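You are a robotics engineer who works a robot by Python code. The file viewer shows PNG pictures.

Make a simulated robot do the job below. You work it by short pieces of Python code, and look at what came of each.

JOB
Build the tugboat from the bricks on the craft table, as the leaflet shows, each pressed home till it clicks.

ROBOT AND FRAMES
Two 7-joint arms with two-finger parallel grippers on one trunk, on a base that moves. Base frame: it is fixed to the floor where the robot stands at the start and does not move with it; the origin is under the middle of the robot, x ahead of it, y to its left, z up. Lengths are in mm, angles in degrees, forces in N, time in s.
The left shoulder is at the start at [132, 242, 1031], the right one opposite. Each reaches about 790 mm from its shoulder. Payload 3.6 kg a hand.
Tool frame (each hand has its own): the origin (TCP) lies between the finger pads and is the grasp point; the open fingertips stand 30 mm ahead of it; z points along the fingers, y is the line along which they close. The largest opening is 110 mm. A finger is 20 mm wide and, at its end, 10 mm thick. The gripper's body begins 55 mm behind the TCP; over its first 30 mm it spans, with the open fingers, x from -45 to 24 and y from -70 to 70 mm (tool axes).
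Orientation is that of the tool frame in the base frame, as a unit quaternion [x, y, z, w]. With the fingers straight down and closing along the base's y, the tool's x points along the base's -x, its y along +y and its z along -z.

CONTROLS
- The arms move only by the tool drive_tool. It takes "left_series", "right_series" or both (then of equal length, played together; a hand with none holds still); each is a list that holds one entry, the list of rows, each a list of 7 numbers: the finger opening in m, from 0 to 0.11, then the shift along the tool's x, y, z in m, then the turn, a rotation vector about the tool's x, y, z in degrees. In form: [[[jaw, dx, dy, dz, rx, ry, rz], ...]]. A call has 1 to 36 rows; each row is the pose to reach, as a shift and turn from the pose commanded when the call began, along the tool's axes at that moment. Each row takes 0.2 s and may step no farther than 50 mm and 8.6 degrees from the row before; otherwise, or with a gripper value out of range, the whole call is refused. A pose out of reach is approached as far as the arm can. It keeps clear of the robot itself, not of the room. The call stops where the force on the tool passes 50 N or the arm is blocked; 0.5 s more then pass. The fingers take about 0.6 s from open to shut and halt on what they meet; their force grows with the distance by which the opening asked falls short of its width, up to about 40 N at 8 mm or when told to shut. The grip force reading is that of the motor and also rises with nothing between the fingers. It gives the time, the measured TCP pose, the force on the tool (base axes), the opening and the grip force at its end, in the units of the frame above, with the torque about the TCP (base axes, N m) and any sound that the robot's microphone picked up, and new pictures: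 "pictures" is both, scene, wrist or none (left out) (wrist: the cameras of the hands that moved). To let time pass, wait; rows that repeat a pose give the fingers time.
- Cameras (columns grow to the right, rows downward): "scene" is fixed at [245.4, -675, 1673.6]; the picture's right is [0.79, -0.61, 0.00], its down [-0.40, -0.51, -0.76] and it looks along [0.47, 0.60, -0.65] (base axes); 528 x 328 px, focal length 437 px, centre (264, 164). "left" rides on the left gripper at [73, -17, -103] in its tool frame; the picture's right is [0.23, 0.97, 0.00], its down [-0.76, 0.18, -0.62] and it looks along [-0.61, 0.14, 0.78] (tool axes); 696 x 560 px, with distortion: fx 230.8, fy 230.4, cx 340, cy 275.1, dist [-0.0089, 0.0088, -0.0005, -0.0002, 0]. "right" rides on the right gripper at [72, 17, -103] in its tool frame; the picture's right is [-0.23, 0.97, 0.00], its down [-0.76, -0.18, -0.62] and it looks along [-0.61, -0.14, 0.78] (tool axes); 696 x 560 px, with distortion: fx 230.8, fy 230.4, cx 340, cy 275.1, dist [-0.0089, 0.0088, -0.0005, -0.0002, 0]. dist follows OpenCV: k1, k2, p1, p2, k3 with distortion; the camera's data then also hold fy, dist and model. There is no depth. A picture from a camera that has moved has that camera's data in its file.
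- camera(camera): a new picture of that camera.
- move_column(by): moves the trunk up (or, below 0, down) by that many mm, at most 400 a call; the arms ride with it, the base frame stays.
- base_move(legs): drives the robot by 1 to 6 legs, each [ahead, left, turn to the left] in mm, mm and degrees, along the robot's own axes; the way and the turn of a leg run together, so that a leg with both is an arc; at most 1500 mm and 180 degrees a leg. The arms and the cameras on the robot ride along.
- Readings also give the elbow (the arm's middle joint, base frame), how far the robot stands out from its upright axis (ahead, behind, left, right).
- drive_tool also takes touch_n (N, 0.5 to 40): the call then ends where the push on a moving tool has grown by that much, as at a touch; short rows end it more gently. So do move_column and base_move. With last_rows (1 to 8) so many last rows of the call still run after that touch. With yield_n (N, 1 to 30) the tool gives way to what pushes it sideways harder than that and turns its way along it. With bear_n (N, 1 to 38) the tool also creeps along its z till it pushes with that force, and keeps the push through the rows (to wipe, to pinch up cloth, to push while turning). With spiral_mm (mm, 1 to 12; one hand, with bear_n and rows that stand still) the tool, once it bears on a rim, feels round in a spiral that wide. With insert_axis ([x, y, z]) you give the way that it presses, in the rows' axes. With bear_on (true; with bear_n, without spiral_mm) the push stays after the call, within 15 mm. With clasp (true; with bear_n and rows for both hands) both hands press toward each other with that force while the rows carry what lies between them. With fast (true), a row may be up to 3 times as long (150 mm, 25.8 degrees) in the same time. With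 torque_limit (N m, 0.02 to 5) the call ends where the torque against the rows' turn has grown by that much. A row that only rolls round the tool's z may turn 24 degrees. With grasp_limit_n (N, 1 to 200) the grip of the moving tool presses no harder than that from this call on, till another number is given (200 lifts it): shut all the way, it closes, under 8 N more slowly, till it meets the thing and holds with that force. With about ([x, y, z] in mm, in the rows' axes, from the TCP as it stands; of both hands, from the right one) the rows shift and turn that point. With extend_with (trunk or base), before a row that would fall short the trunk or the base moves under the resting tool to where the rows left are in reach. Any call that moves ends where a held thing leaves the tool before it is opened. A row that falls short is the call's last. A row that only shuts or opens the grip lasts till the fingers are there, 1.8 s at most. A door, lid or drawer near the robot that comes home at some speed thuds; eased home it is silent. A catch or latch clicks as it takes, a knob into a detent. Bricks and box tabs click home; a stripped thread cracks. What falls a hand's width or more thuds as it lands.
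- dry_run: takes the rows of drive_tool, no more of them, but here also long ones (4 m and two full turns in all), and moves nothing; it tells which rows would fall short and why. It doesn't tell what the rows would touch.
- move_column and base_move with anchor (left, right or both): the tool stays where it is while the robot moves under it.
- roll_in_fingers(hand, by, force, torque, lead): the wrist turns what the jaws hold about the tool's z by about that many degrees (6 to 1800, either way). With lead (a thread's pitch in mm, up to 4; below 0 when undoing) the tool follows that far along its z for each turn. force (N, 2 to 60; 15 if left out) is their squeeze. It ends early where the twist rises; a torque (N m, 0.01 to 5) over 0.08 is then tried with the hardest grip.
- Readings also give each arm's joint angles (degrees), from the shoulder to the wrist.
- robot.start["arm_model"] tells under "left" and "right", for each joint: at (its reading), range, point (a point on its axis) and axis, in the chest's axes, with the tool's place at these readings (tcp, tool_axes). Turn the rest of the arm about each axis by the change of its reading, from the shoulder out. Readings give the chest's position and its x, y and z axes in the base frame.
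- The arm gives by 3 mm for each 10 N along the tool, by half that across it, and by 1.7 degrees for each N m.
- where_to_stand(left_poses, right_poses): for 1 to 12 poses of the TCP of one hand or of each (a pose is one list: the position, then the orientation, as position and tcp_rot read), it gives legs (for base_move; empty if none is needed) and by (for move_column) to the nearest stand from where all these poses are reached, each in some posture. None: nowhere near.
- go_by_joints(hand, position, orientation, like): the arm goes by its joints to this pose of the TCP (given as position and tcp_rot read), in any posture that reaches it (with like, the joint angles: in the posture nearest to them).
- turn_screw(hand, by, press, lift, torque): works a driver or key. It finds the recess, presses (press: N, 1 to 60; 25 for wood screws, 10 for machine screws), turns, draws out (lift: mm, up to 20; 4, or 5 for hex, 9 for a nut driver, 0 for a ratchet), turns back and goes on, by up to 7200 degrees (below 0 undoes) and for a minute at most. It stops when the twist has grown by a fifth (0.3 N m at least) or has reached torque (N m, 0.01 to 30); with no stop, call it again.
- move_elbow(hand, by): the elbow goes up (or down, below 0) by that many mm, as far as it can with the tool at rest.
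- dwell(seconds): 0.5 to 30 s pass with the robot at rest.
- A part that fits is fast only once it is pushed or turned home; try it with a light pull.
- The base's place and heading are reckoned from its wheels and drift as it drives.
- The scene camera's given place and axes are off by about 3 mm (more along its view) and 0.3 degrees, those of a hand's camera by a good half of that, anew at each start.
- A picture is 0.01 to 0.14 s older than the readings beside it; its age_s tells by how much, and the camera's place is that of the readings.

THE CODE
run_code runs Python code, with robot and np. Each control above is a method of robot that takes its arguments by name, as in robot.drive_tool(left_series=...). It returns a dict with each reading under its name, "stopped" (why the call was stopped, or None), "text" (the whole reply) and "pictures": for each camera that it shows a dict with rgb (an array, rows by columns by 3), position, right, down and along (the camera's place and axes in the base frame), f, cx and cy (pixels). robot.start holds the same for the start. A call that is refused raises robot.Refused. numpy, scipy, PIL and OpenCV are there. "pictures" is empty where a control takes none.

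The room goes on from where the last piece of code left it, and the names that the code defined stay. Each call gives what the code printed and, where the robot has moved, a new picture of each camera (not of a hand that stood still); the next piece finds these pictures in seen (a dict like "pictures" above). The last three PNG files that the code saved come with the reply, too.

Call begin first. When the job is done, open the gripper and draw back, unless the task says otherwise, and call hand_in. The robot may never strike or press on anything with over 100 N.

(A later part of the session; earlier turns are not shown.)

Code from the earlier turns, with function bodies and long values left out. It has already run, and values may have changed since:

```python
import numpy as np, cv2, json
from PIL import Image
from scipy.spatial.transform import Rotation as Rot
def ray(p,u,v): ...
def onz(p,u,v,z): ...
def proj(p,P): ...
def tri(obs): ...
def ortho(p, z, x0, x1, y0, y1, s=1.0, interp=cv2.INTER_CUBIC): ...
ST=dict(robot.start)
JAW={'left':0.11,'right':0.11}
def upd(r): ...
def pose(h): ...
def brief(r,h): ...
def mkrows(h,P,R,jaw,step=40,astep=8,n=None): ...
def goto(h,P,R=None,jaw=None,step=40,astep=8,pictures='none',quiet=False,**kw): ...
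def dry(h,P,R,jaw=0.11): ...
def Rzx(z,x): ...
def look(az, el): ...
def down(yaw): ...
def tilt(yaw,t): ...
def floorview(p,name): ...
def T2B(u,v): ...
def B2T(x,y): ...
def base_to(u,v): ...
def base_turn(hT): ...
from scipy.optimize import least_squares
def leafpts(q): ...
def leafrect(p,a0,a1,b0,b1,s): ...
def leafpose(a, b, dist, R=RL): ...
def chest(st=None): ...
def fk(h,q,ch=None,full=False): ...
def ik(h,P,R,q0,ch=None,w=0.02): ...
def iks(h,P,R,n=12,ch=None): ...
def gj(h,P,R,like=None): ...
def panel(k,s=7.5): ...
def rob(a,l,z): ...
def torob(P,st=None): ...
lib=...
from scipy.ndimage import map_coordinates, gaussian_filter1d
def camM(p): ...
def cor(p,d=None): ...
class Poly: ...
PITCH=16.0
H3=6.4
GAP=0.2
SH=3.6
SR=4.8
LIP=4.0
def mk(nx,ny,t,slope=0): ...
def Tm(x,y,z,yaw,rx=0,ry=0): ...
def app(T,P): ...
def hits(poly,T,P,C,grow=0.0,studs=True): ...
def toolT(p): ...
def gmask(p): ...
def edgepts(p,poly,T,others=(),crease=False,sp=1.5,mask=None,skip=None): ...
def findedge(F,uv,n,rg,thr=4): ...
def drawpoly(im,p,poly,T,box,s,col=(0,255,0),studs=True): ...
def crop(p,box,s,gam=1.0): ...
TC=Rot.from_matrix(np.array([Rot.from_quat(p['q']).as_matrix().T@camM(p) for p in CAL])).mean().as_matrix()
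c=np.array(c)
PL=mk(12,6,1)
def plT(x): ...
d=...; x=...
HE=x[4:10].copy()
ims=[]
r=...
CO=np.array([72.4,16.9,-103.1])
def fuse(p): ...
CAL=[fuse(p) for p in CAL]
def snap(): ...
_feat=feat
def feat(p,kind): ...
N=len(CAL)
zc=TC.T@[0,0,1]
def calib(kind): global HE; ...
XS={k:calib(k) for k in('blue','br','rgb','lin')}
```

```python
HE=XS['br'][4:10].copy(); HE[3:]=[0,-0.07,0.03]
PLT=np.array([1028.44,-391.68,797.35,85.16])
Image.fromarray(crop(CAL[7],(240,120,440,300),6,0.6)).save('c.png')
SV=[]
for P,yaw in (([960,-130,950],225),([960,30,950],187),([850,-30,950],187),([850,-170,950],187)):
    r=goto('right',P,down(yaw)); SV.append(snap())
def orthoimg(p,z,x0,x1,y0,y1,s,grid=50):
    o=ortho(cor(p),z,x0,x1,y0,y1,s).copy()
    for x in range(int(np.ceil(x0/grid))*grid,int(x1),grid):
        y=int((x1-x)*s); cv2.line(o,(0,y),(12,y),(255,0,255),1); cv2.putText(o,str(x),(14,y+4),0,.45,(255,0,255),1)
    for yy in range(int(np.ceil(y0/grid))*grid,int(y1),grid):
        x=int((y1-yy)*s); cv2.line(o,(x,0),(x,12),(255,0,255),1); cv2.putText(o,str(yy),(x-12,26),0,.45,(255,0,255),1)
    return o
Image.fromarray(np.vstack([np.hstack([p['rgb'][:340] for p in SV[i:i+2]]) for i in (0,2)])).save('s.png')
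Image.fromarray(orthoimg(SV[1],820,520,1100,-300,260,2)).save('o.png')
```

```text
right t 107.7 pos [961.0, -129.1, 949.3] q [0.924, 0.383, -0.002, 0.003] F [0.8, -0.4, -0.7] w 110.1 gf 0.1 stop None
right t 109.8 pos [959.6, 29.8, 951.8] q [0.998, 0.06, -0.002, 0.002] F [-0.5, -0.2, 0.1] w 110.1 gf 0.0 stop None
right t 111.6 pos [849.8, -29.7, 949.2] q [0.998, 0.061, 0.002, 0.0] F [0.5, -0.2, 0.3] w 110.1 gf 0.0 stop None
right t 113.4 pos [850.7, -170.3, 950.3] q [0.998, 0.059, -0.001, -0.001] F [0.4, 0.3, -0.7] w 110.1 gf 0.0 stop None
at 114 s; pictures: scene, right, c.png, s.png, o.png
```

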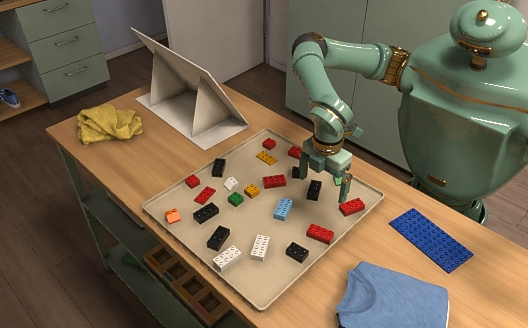

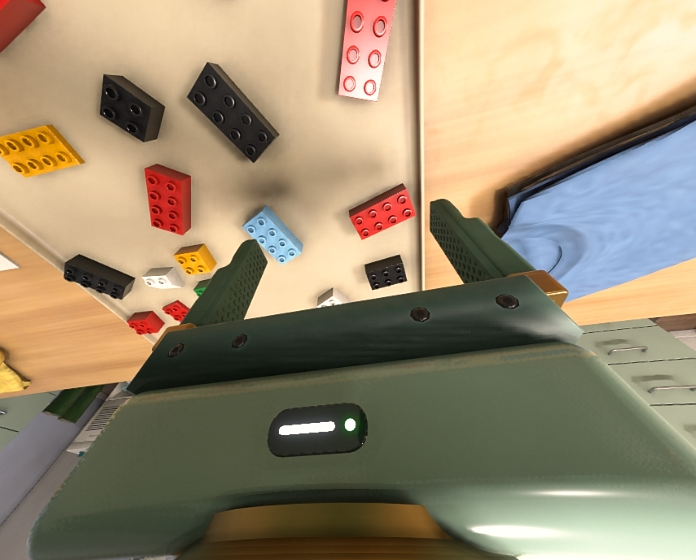

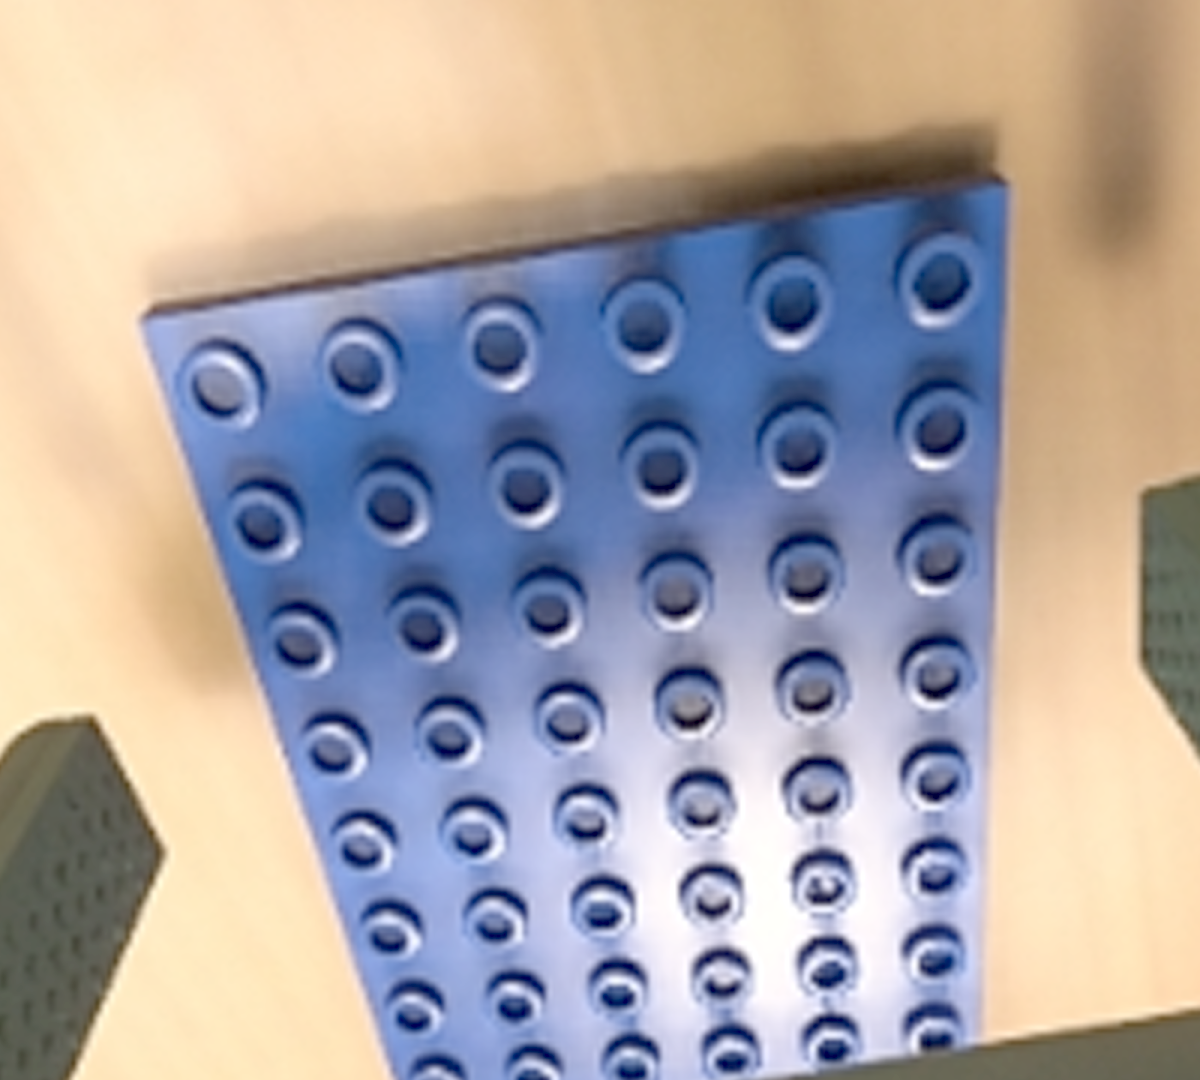

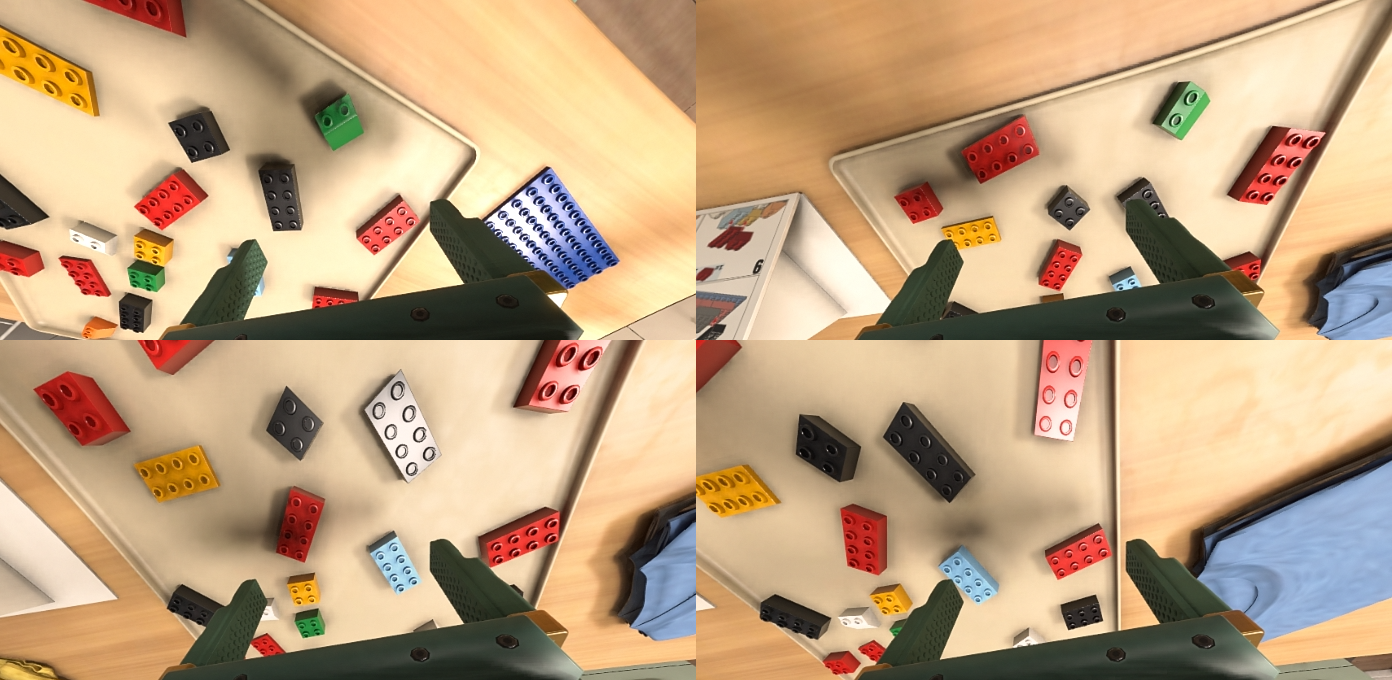

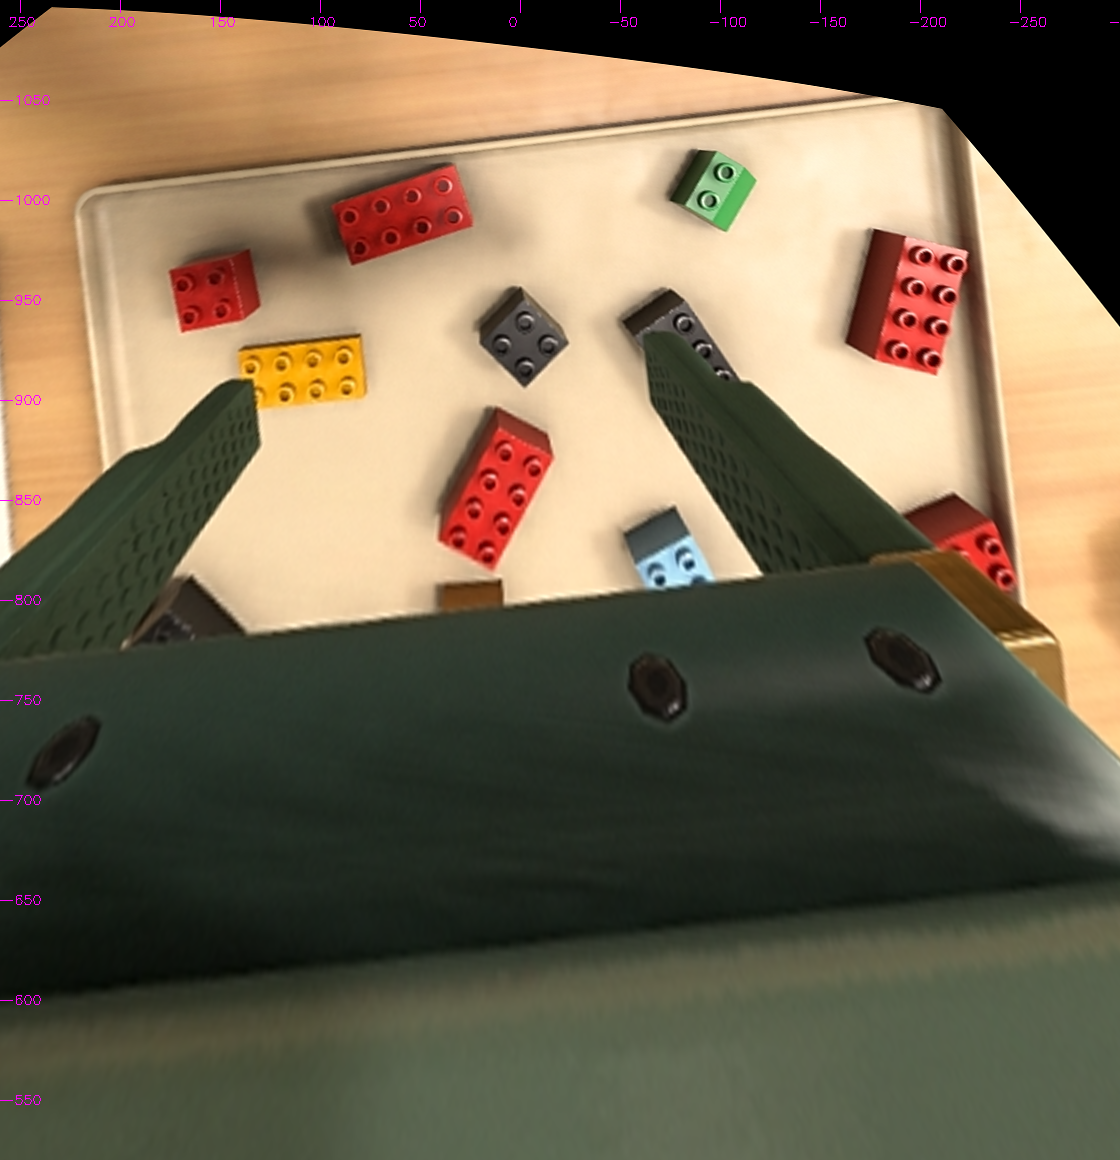

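```python
def fit(views,poly,x0,free=(0,1,3),others=(),kind='rgb',rgs=(6,4,2.5,2,1.5),crease=True,Tf=None,prior=None,skip=None,verbose=False,hfree=False):
    # x = x,y,z,yaw,rx,ry,hscale
    x=np.zeros(7);x[6]=1;x[:len(x0)]=x0;free=list(free)+([6] if hfree else [])
    Fs=[feat(p,kind) for p in views];Ms=[gmask(p) for p in views];Q=[cor(p) for p in views]
    TT=lambda x,p:(Tm(*x[:6]) if Tf is None else Tf(p)@Tm(*x[:6]))
    x00=x.copy()
    for it,rg in enumerate(rgs):
        obs=[]
        for p,q,F,m in zip(views,Q,Fs,Ms):
            e=edgepts(p,poly,TT(x,p),others(p) if callable(others) else others,crease=crease and rg<=2.5,mask=m,skip=skip)
            if e is None: continue
            P,uv,n,sil,k=e; uv=proj(q,app(TT(x,p),P*[1,1,x[6]]))
            d,ok,b=findedge(F,uv,n,rg)
            if ok.sum(): obs.append((p,q,P[ok],(uv+d[:,None]*n)[ok],n[ok],np.clip(b[ok]/20,0.3,1)))
        if not obs: return x,dict(n=0,med=9,inl=0,sd=np.ones(len(free))*99)
        def res(y,raw=False):
            xx=x.copy();xx[free]=y
            o=np.concatenate([((proj(q,app(TT(xx,p),P*[1,1,xx[6]]))-m)*n).sum(1) for p,q,P,m,n,w in obs])
            if raw: return o
            w=np.concatenate([o_[5] for o_ in obs]);c=max(0.3,rg*0.25)
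            o=np.sign(o)*c*np.sqrt(np.log1p((o/c)**2))*w
            return np.r_[o,(y-x00[free])/np.array(prior if prior is not None else [50]*len(free))]
        s=least_squares(res,x[free]);x[free]=s.x
    o=res(s.x,True)
    info=dict(n=len(o),med=round(float(np.median(abs(o))),2),inl=round(float((abs(o)<0.6).mean()),2),sd=(np.sqrt(np.diag(np.linalg.inv(s.jac.T@s.jac)))*0.6).round(2))
    return x,info
def show(p,items,s=5,pad=14,gam=0.7,size=None,studs=True):
    uv=np.concatenate([proj(cor(p),app(T,po.V)) for po,T in items[:1]]);c=(uv.min(0)+uv.max(0))/2;h=(uv.max(0)-uv.min(0)).max()/2+pad
    if size: s=size/(2*h)
    b=np.r_[c-h,c+h];im=crop(p,b,s,gam)
    for i,(po,T) in enumerate(items): drawpoly(im,p,po,T,b,s,(0,255,0) if i==0 else (0,255,255),studs)
    return cv2.resize(im,(size,size)) if size else im
def tile(ims,n,name='t.png'):
    ims=list(ims)
    while len(ims)%n: ims.append(np.zeros_like(ims[0]))
    Image.fromarray(np.vstack([np.hstack(ims[i:i+n]) for i in range(0,len(ims),n)])).save(name)
B24=mk(4,2,3);B22=mk(2,2,3);B23=mk(3,2,3);P24=mk(4,2,1);SL=mk(2,2,3,1)
init={'r1':(B24,[991,59,801,-72]),'r2':(B24,[948,-200,801,-15]),'r3':(B24,[851,12,801,-26]),'r5':(B22,[952,157,801,-77]),'k1':(B24,[915,-90,801,33]),'k22':(B22,[929,-2,801,45]),'yp':(P24,[908,110,801,-83]),'gs':(SL,[1003,-102,801,-118])}
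ims=[]
for k,(po,x0) in init.items():
    x,inf=fit(SV,po,x0,(0,1,2,3),rgs=(8,6,4,2.5,2,1.5),hfree=True);print(k,x.round(2),'h',(x[6]*po.h).round(2),'top',(x[2]+x[6]*po.h).round(2),inf)
    ims.append(show(SV[0 if k in('k1','gs','r2') else 1],[(po,Tm(*x[:4]))],size=400))
tile(ims,4)
```

```text
r1 [992.89  59.7  803.43 -70.71   0.     0.     0.93] h 17.8 top 821.23 {'n': 489, 'med': 0.7, 'inl': 0.44, 'sd': array([0.04, 0.09, 0.15, 0.1 , 0.01])}
r2 [ 948.05 -197.99  803.24  -14.42    0.      0.      0.99] h 19.08 top 822.32 {'n': 691, 'med': 0.36, 'inl': 0.65, 'sd': array([0.05, 0.07, 0.15, 0.12, 0.01])}
r3 [852.19  12.69 803.36 -28.22   0.     0.     0.95] h 18.15 top 821.5 {'n': 533, 'med': 0.25, 'inl': 0.76, 'sd': array([0.08, 0.08, 0.2 , 0.15, 0.01])}
r5 [952.69 158.02 801.38 -78.58   0.     0.     0.99] h 19.04 top 820.42 {'n': 318, 'med': 0.2, 'inl': 0.81, 'sd': array([0.04, 0.18, 0.28, 0.19, 0.01])}
k1 [916.03 -86.28 801.75  34.3    0.     0.     0.98] h 18.75 top 820.5 {'n': 679, 'med': 0.33, 'inl': 0.64, 'sd': array([0.05, 0.05, 0.31, 0.1 , 0.02])}
k22 [929.59  -0.59 802.01  45.14   0.     0.     0.97] h 18.61 top 820.62 {'n': 573, 'med': 0.42, 'inl': 0.67, 'sd': array([0.04, 0.06, 0.21, 0.21, 0.01])}
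yp [906.9  112.34 806.14 -83.75   0.     0.     0.01] h 0.08 top 806.22 {'n': 648, 'med': 0.24, 'inl': 0.71, 'sd': array([0.05, 0.11, 0.17, 0.11, 0.02])}
gs [1004.08 -101.66  806.31 -120.57    0.      0.      0.96] h 18.51 top 824.83 {'n': 317, 'med': 0.29, 'inl': 0.77, 'sd': array([0.07, 0.07, 0.3 , 0.27, 0.02])}
at 114 s; pictures: t.png
```

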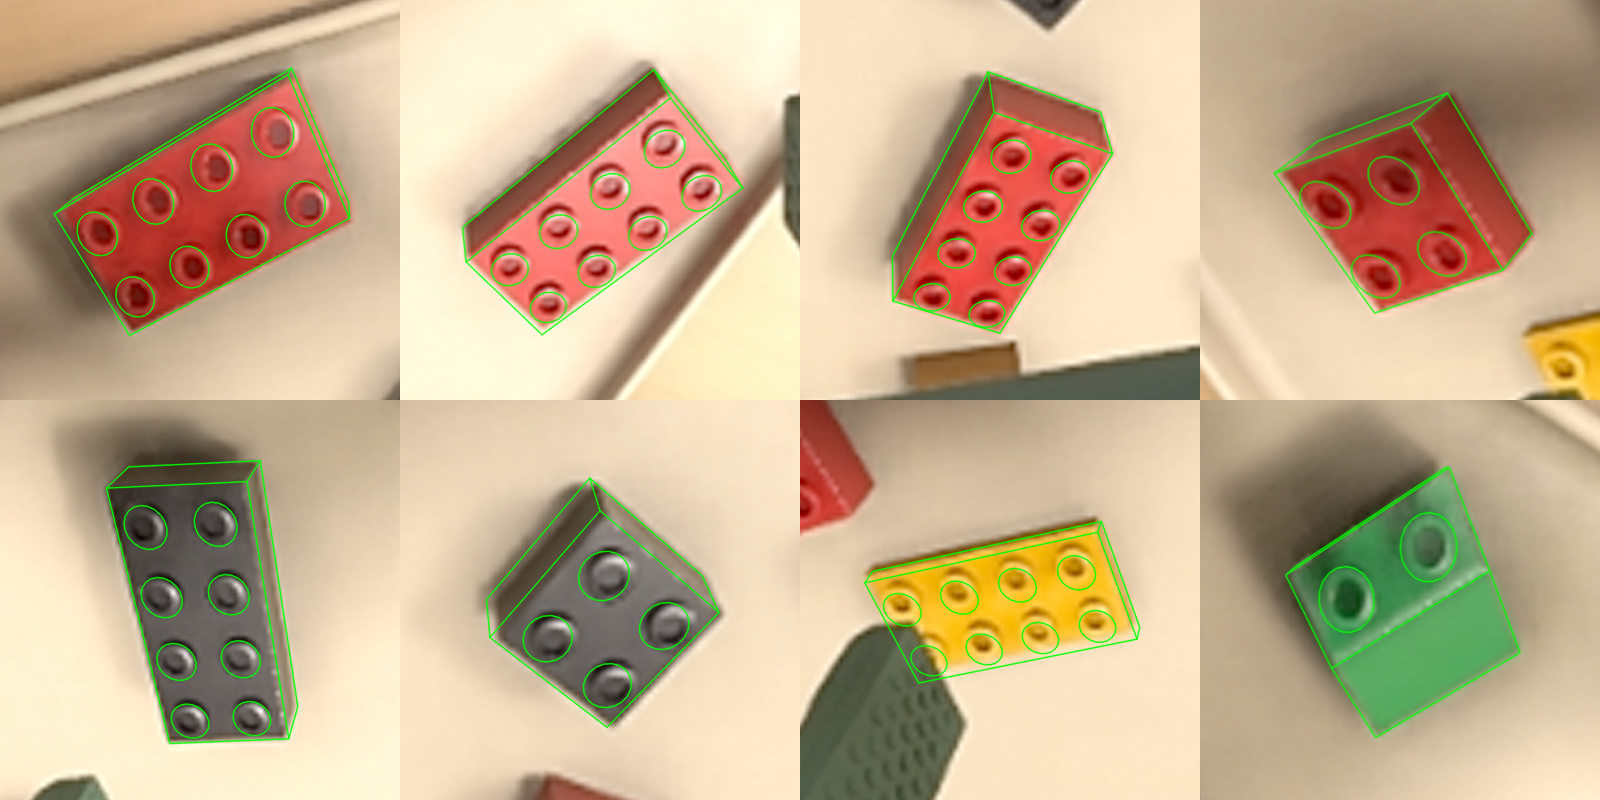

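```python
ZF=801.3
Image.fromarray(np.hstack([orthoimg(SV[2],820.5,520,1060,-280,240,1.6),orthoimg(SV[3],820.5,520,1060,-280,240,1.6)])).save('o.png')
Image.fromarray(orthoimg(SV[0],820.5,520,1060,-280,240,1.6)).save('o2.png')
# rim top edge height from the tray's corner seen in two views
print(tri([(cor(SV[0]),478,153),(cor(CAL[0]),0,0)][:1]+[(cor(CAL[1]),880-696,194)]))
```

```text
(array([1055.75478514, -223.18843748,  811.64986199]), [2.7854965207252342, 2.785496520724787])
at 114 s; pictures: o.png, o2.png
```

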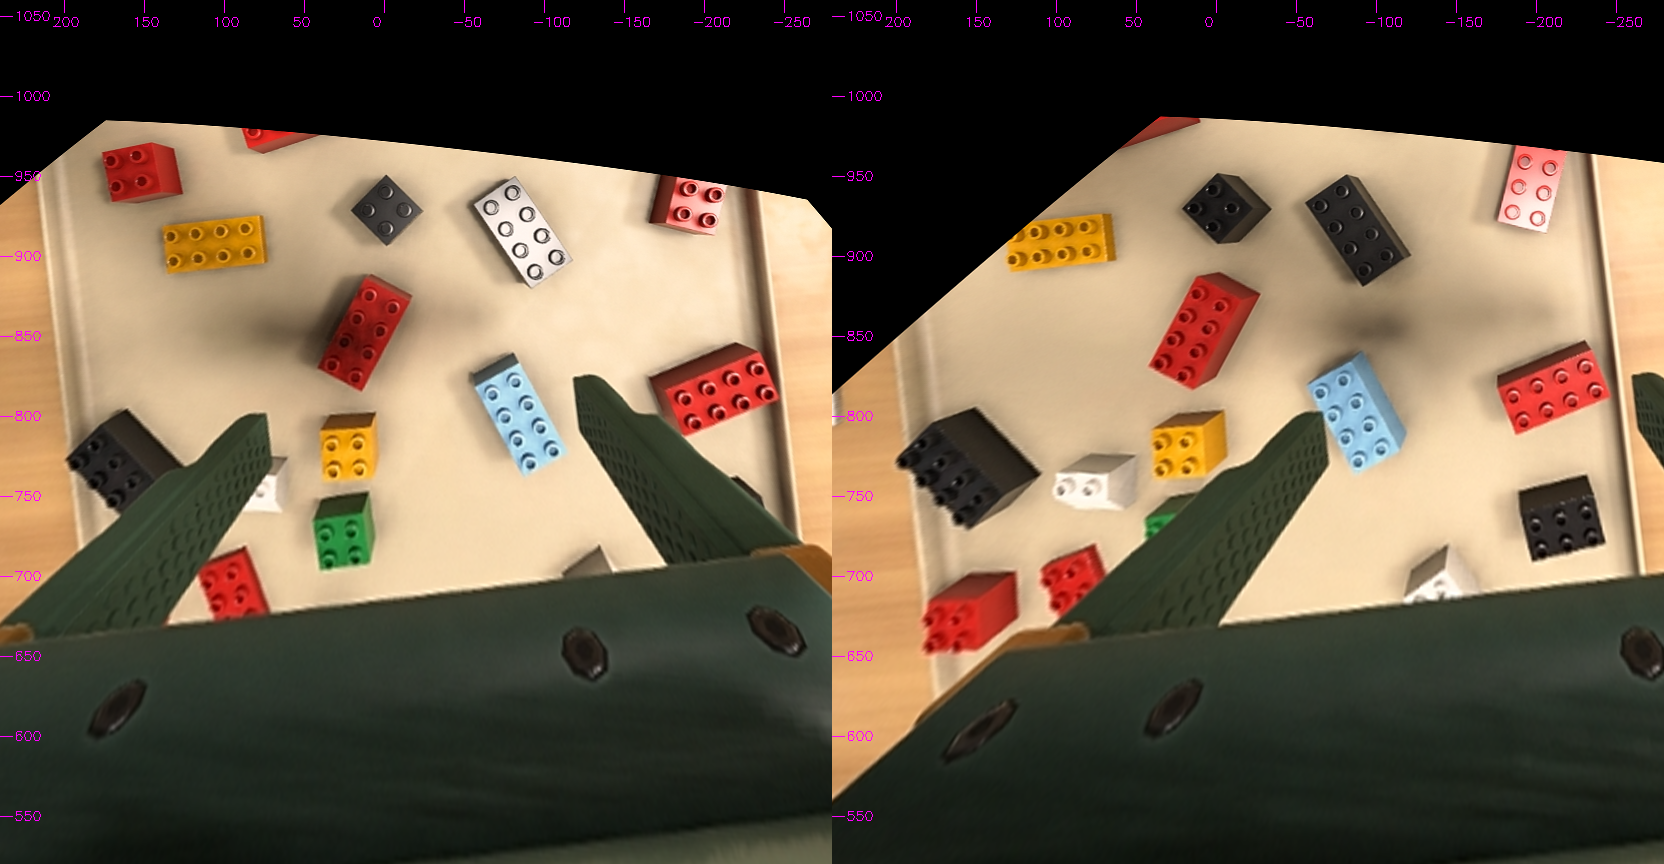

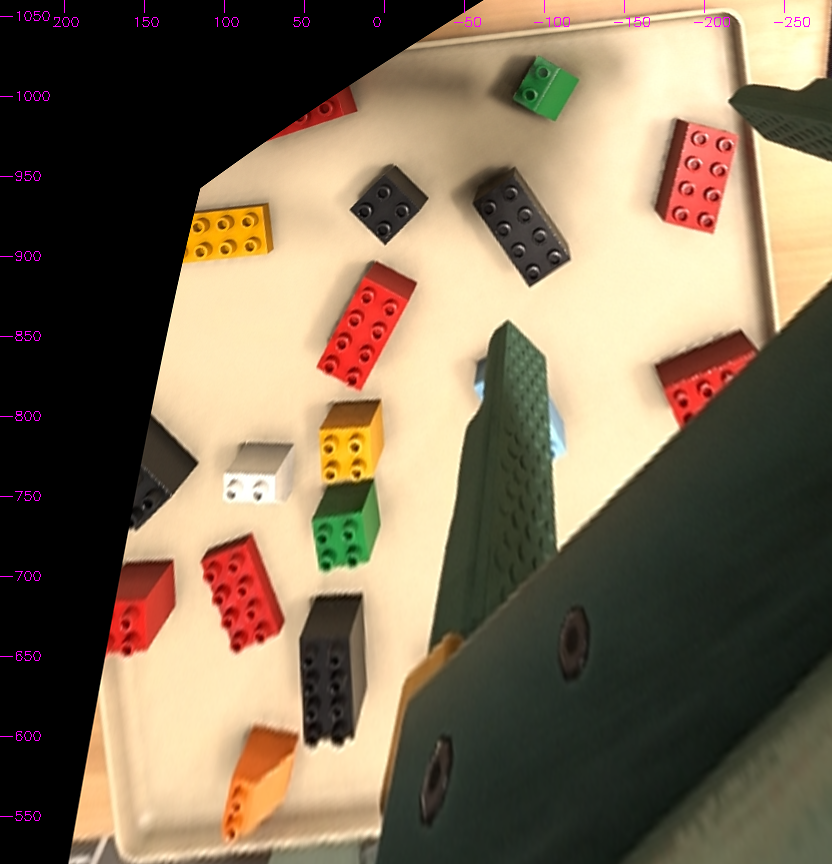

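```python
init.update({'r4':(B24,[815,-212,801,-68]),'b24':(B24,[797,-85,801,26]),'y22':(B22,[777,24,801,0]),'g22':(B22,[723,29,801,5]),'ws':(SL,[762,84,801,0]),'k2':(B24,[764,165,801,42]),'k23':(B23,[728,-218,801,-82]),'rp':(P24,[695,85,801,22]),'r6':(B22,[668,163,801,5]),'k3':(B24,[627,36,801,2]),'os':(SL,[558,80,801,-100])})
MAP={}
for k,(po,x0) in init.items():
    x0=list(x0);x0[2]=ZF
    x,inf=fit(SV,po,x0,(0,1,3),rgs=(8,6,4,2.5,2,1.5));MAP[k]=[po,x[:4].copy()];print(k,x[:4].round(1),inf)
RIM=np.array([[1051,-219],[1003,212],[540,160],[590,-272]],float) # inner edge of the rim, rough
def segd(P,a,b):
    t=np.clip((P-a)@(b-a)/((b-a)@(b-a)),0,1);return np.linalg.norm(P-a-t[:,None]*(b-a),axis=1)
def clearance(c,yaw,jaw,skip=(),extra=None):
    R=down(yaw).as_matrix()[:2,:2];g=np.array([[x,s*y] for x in np.linspace(-10,10,9) for y in(jaw/2,jaw/2+5,jaw/2+10.5) for s in(-1,1)]);P=np.asarray(c)[:2]+g@R.T
    out={}
    for k,(po,x) in MAP.items():
        if k in skip: continue
        q=app(np.linalg.inv(Tm(*x)),np.c_[P,np.zeros(len(P))])[:,:2];d=np.abs(q)-po.V[:,:2].max(0)
        out[k]=np.where((d<0).all(1),d.max(1),np.linalg.norm(np.maximum(d,0),axis=1)).min()
    out['rim']=min(cv2.pointPolygonTest(RIM.astype(np.float32),(float(a),float(b)),True) for a,b in P)
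    return sorted([(round(float(v),1),k) for k,v in out.items()])[:3]
def rel(d=(0,0,0),w=(0,0,0),jaw=None,n=None,step=20,hold=0,quiet=True,**kw):
    # shift d and turn w (rotation vector, deg), both in base axes, from the commanded pose
    if jaw is None: jaw=JAW['right']
    JAW['right']=jaw;R=pose('right')[1];dt=R.inv().apply(np.array(d,float));wt=R.inv().apply(np.array(w,float))
    if n is None: n=int(max(1,np.ceil(np.linalg.norm(dt)/step),np.ceil(np.linalg.norm(wt)/6)))
    rows=[[float(v) for v in(jaw,*(dt*i/n/1000),*(wt*i/n))] for i in range(1,n+1)];rows+=[rows[-1]]*hold
    r=upd(robot.drive_tool(right_series=[rows],**kw))
    if not quiet or r['stopped']: brief(r,'right')
    snd=[(k,v) for k,v in r.items() if 'sound' in k or 'hear' in k]
    if snd: print('   SOUND',snd)
    return r
x=MAP['r4'][1]; yaw=x[3]+360
print(yaw,clearance(x,yaw,44,['r4']),clearance(x,yaw-180,44,['r4']))
r=goto('right',[x[0],x[1],ZF+30+42],down(yaw),jaw=0.046);print(r['right_joint angles'])
p=snap();x1,inf=fit([p],B24,x,(0,1,3));print(x1,inf)
tile([show(p,[(B24,Tm(*x1[:4]))],size=700,pad=40)],1)
```

```text
r1 [992.9  60.  801.3 -70.9] {'n': 471, 'med': 0.71, 'inl': 0.41, 'sd': array([0.04, 0.08, 0.09])}
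r2 [ 948.  -198.5  801.3  -13.5] {'n': 693, 'med': 0.45, 'inl': 0.64, 'sd': array([0.05, 0.04, 0.13])}
r3 [851.6  13.7 801.3 -28.1] {'n': 544, 'med': 0.37, 'inl': 0.68, 'sd': array([0.06, 0.06, 0.16])}
r5 [952.7 158.  801.3 -78.6] {'n': 317, 'med': 0.2, 'inl': 0.83, 'sd': array([0.03, 0.06, 0.19])}
k1 [916.  -86.3 801.3  34.3] {'n': 677, 'med': 0.35, 'inl': 0.64, 'sd': array([0.05, 0.04, 0.1 ])}
k22 [929.6  -0.5 801.3  45.2] {'n': 569, 'med': 0.43, 'inl': 0.65, 'sd': array([0.04, 0.04, 0.21])}
yp [907.  115.3 801.3 -83.6] {'n': 698, 'med': 0.36, 'inl': 0.67, 'sd': array([0.04, 0.06, 0.12])}
gs [1004.2 -102.   801.3 -120.8] {'n': 227, 'med': 0.31, 'inl': 0.73, 'sd': array([0.06, 0.07, 0.32])}
r4 [ 814.2 -211.   801.3  -68.7] {'n': 365, 'med': 0.41, 'inl': 0.67, 'sd': array([0.07, 0.09, 0.23])}
b24 [798.1 -85.7 801.3  28.5] {'n': 313, 'med': 0.13, 'inl': 0.83, 'sd': array([0.09, 0.07, 0.17])}
y22 [776.8  23.8 801.3   4.1] {'n': 250, 'med': 0.34, 'inl': 0.85, 'sd': array([0.11, 0.1 , 0.47])}
g22 [722.   27.4 801.3   8.4] {'n': 151, 'med': 0.27, 'inl': 0.97, 'sd': array([0.16, 0.13, 0.63])}
ws [748.1  88.4 801.3  -2.7] {'n': 156, 'med': 0.78, 'inl': 0.44, 'sd': array([0.18, 0.24, 1.05])}
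k2 [761.9 166.8 801.3  44.2] {'n': 294, 'med': 0.24, 'inl': 0.9, 'sd': array([0.1 , 0.1 , 0.31])}
k23 [ 729.6 -216.6  801.3  -76.1] {'n': 68, 'med': 0.14, 'inl': 0.69, 'sd': array([0.21, 0.17, 0.74])}
rp [699.3  71.2 801.3  21.6] {'n': 154, 'med': 0.9, 'inl': 0.32, 'sd': array([0.29, 0.27, 1.02])}
r6 [668.6 165.3 801.3   2.5] {'n': 125, 'med': 0.15, 'inl': 0.92, 'sd': array([0.17, 0.15, 0.5 ])}
k3 [629.3  36.3 801.3   2.5] {'n': 86, 'med': 0.16, 'inl': 0.97, 'sd': array([0.33, 0.14, 0.39])}
os [ 553.8   83.3  801.3 -100.2] {'n': 64, 'med': 0.27, 'inl': 0.77, 'sd': array([0.45, 0.27, 1.22])}
291.27817629418416 [(17.1, 'rim'), (34.1, 'k23'), (65.2, 'r2')] [(17.1, 'rim'), (34.1, 'k23'), (65.2, 'r2')]
right t 117.1 pos [814.3, -210.9, 872.8] q [0.561, 0.828, 0.004, 0.003] F [-0.3, -0.1, 0.4] w 46.2 gf 0.1 stop None
[106.2, 16.2, -82.9, 68.8, 126.9, -118.5, -12.7]
[ 815.3499878  -211.94116203  801.3         -67.79951655    0.            0.            1.        ] {'n': 183, 'med': 0.15, 'inl': 0.94, 'sd': array([0.05, 0.07, 0.15])}
at 118 s; pictures: scene, right, t.png
```

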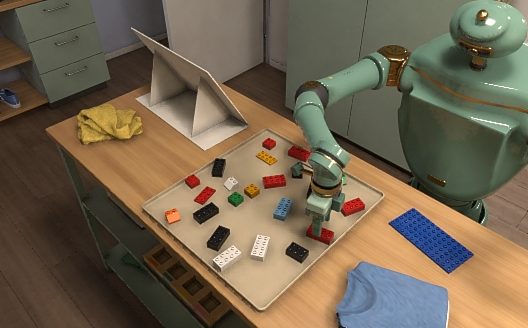

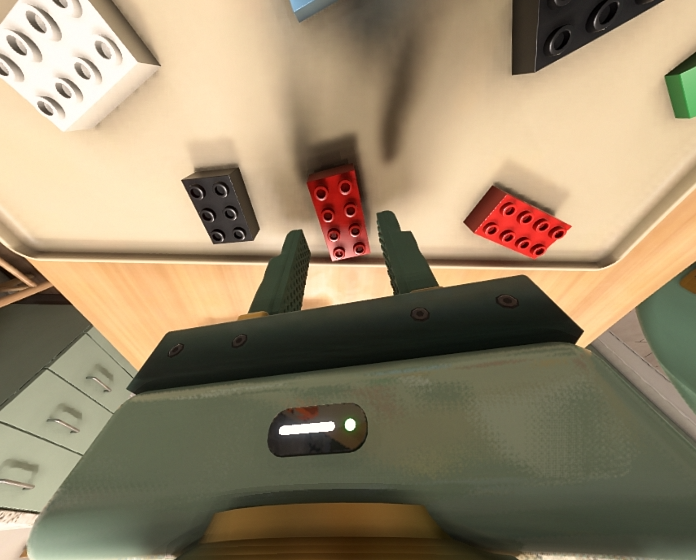

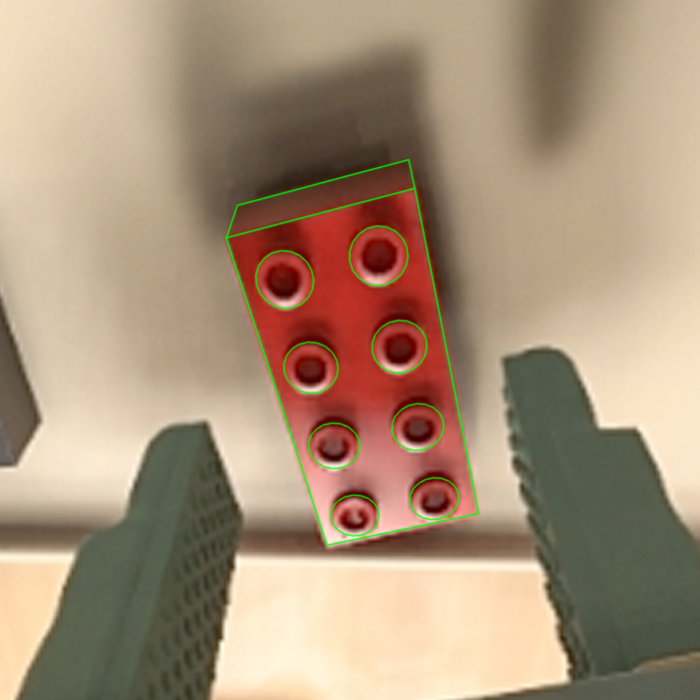

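```python
def corr(p,P,R):
    # shift and turn from the pose of picture p to the pose P,R
    T=toolT(p);return np.asarray(P,float)-T[:3,3],(R*Rot.from_matrix(T[:3,:3]).inv()).as_rotvec(degrees=True)
d,w=corr(p,[x1[0],x1[1],ZF+30+30],down(x1[3]));print(d,w)
r=rel(d,w);r=rel([0,0,-23],touch_n=4,quiet=False)
p=snap();x2,inf=fit([p],B24,x1,(0,1,2,3));print(x2,inf,p['tcp'])
r=rel([0,0,-12],step=0.7,touch_n=2,quiet=False);print(r['text'])
p=snap();x2,inf=fit([p],B24,x1,(0,1,2,3));print(x2,inf,p['tcp'],ST['right_contact_force'])
```

```text
[  0.66055966  -0.50427074 -11.5438151 ] [-0.09815774  0.55076227  0.6411741 ]
right t 119.5 pos [815.2, -211.8, 838.0] q [0.558, 0.83, 0.0, -0.001] F [0.9, -0.5, -0.3] w 46.2 gf 0.1 stop None
[ 815.77246526 -211.73452498  801.71656472  -67.7559927     0.            0.            1.        ] {'n': 281, 'med': 0.18, 'inl': 0.9, 'sd': array([0.04, 0.1 , 0.21, 0.11])} [ 815.73347427 -211.86694436  837.48635857]
right t 122.0 pos [814.3, -211.8, 835.0] q [0.558, 0.83, 0.0, -0.001] F [-0.2, 0.2, -0.2] w 46.2 gf 0.1 stop stopped in row 7 (right hand): the force on the tool changed by as much as was asked; the commanded pose now lies on the row's line, as far along as the tool got
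clock: 122.0
left_position: [1008.9, -751.6, 976.6]
left_tcp_rot: [0.998, 0.062, 0.005, -0.003]
left_contact_force: [1.2, 0.6, 0.3]
left_torque: [0.0, 0.0, 0.02]
left_gripper_width: 110.1
left_gripper_force: 0.1
left_joint angles: [145.3, 72.9, -113.8, 92.8, 147.4, -128.3, 65.3]
left_elbow: [1289.3, -783.5, 1102.7]
right_position: [814.3, -211.8, 835.0]
right_tcp_rot: [0.558, 0.83, 0.0, -0.001]
right_contact_force: [-0.2, 0.2, -0.2]
right_torque: [0.03, 0.02, -0.04]
right_gripper_width: 46.2
right_gripper_force: 0.1
right_joint angles: [101.8, 16.6, -82.7, 69.8, 120.5, -114.3, -15.1]
right_elbow: [986.9, 19.7, 1011.9]
right joints allow a turn about the tool's z of: [220.0, -180.0]
trunk travel left (down, up): [-159.0, 604.0]
robot x, y, heading: [1453.2, -228.6, -173.5]
stands out: [692.0, 308.0, 596.0, 373.0]
chest position: [1344.8, -243.2, 1045.8]
chest axes: [[-0.947, -0.1091, -0.3021], [0.1145, -0.9934, -0.0002], [-0.3001, -0.0348, 0.9533]]
stopped in row 7 (right hand): the force on the tool changed by as much as was asked; the commanded pose now lies on the row's line, as far along as the tool got
[ 815.56569455 -211.8175217   802.54082415  -67.70284684    0.            0.            1.        ] {'n': 217, 'med': 0.14, 'inl': 0.95, 'sd': array([0.04, 0.11, 0.22, 0.12])} [ 814.64223968 -211.62719262  835.2535498 ] [-0.5, -0.4, -0.1]
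at 122 s; pictures: scene, right
```

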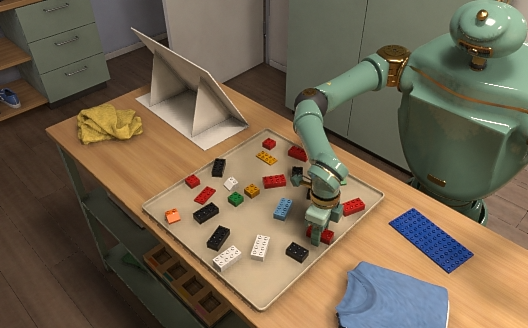

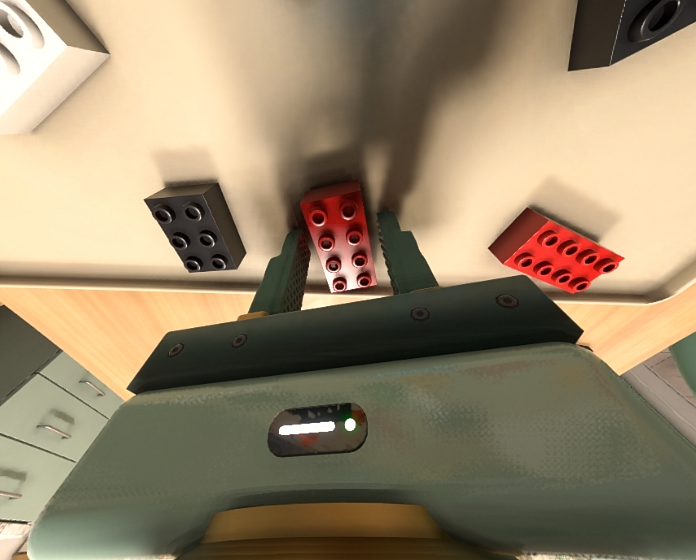

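```python
for i in range(6):
    r=rel([0,0,-1],hold=3);print(r['right_position'],r['right_contact_force'],[ (k,v) for k,v in r.items() if 'mean' in k])
    if r['right_contact_force'][2]>4: break
p=snap();x2,inf=fit([p],B24,x1,(0,1,2,3));print(x2,inf,p['tcp'],ST['right_contact_force'])
```

```text
[814.5, -212.0, 834.7] [1.1, 0.5, 1.4] [('left_mean force', [-0.03, 0.27, -0.12]), ('right_mean force', [0.87, 0.52, 1.46])]
[814.5, -212.0, 834.7] [1.1, 0.9, 4.3] [('left_mean force', [0.09, 0.02, 0.37]), ('right_mean force', [1.43, 1.1, 3.83])]
[ 815.59331182 -211.7780469   802.40833211  -67.72786312    0.            0.            1.        ] {'n': 219, 'med': 0.15, 'inl': 0.95, 'sd': array([0.04, 0.1 , 0.21, 0.12])} [ 814.84687348 -211.82338835  834.86239459] [1.4, 0.8, 2.9]
at 125 s; pictures: scene
```

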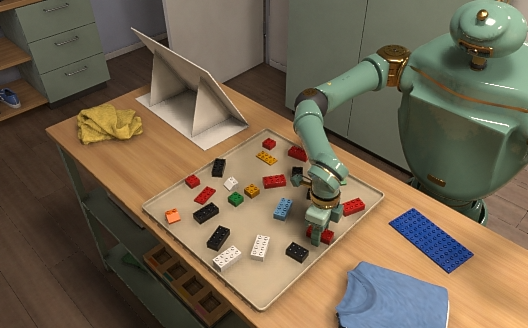

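```python
TIP=32.4;ZF=801.8
r=rel([0.7,0,8.3],quiet=False)
r=rel(jaw=0.020,hold=3,quiet=False)
p=snap();x2,inf=fit([p],B24,x1,(0,1,2,3));print(x2,inf,p['tcp'])
r=rel([0,0,50],quiet=False)
def handT(p):
    # level frame at the TCP: x away from the camera, z up
    return toolT(p)@np.diag([-1,1,-1,1.])
def inhand(p,po,h0,free=(0,1,2,3,4,5),rgs=(4,2.5,2,1.5),**kw):
    pr=np.array([5,1,5,1,0.5,1.5])[list(free)]
    return fit([p],po,h0,free,Tf=handT,rgs=rgs,prior=pr,**kw)
p=snap();h,inf=inhand(p,B24,[0,0,-TIP-7,0]);print(h.round(2),inf)
h4,inf=inhand(p,B24,[0,0,-TIP-7,0],(0,1,2,3));print(h4.round(2),inf)
tile([show(p,[(B24,handT(p)@Tm(*h[:6]))],size=700,pad=20)],1)
```

```text
right t 125.4 pos [814.4, -211.1, 840.5] q [0.558, 0.83, 0.0, -0.001] F [0.9, -0.4, 0.5] w 46.0 gf 0.0 stop None
right t 126.6 pos [814.6, -211.3, 840.6] q [0.558, 0.83, 0.0, -0.001] F [-0.3, -0.6, 1.6] w 30.3 gf 39.7 stop None
[ 814.66335669 -210.47126673  801.55236994  -67.89507384    0.            0.            1.        ] {'n': 132, 'med': 0.06, 'inl': 0.98, 'sd': array([0.06, 0.12, 0.26, 0.16])} [ 815.01977598 -210.94140947  840.50676774]
right t 128.3 pos [815.5, -211.5, 890.4] q [0.558, 0.83, 0.0, -0.001] F [0.1, -0.6, -0.5] w 30.3 gf 39.7 stop None
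[ -0.25  -0.18 -39.82   0.22  -0.03  -0.2    1.  ] {'n': 151, 'med': 0.08, 'inl': 0.97, 'sd': array([0.12, 0.1 , 0.28, 0.18, 0.22, 0.21])}
[ -0.3   -0.19 -39.88   0.2    0.     0.     1.  ] {'n': 150, 'med': 0.09, 'inl': 0.97, 'sd': array([0.1 , 0.09, 0.3 , 0.18])}
at 129 s; pictures: scene, right, t.png
```

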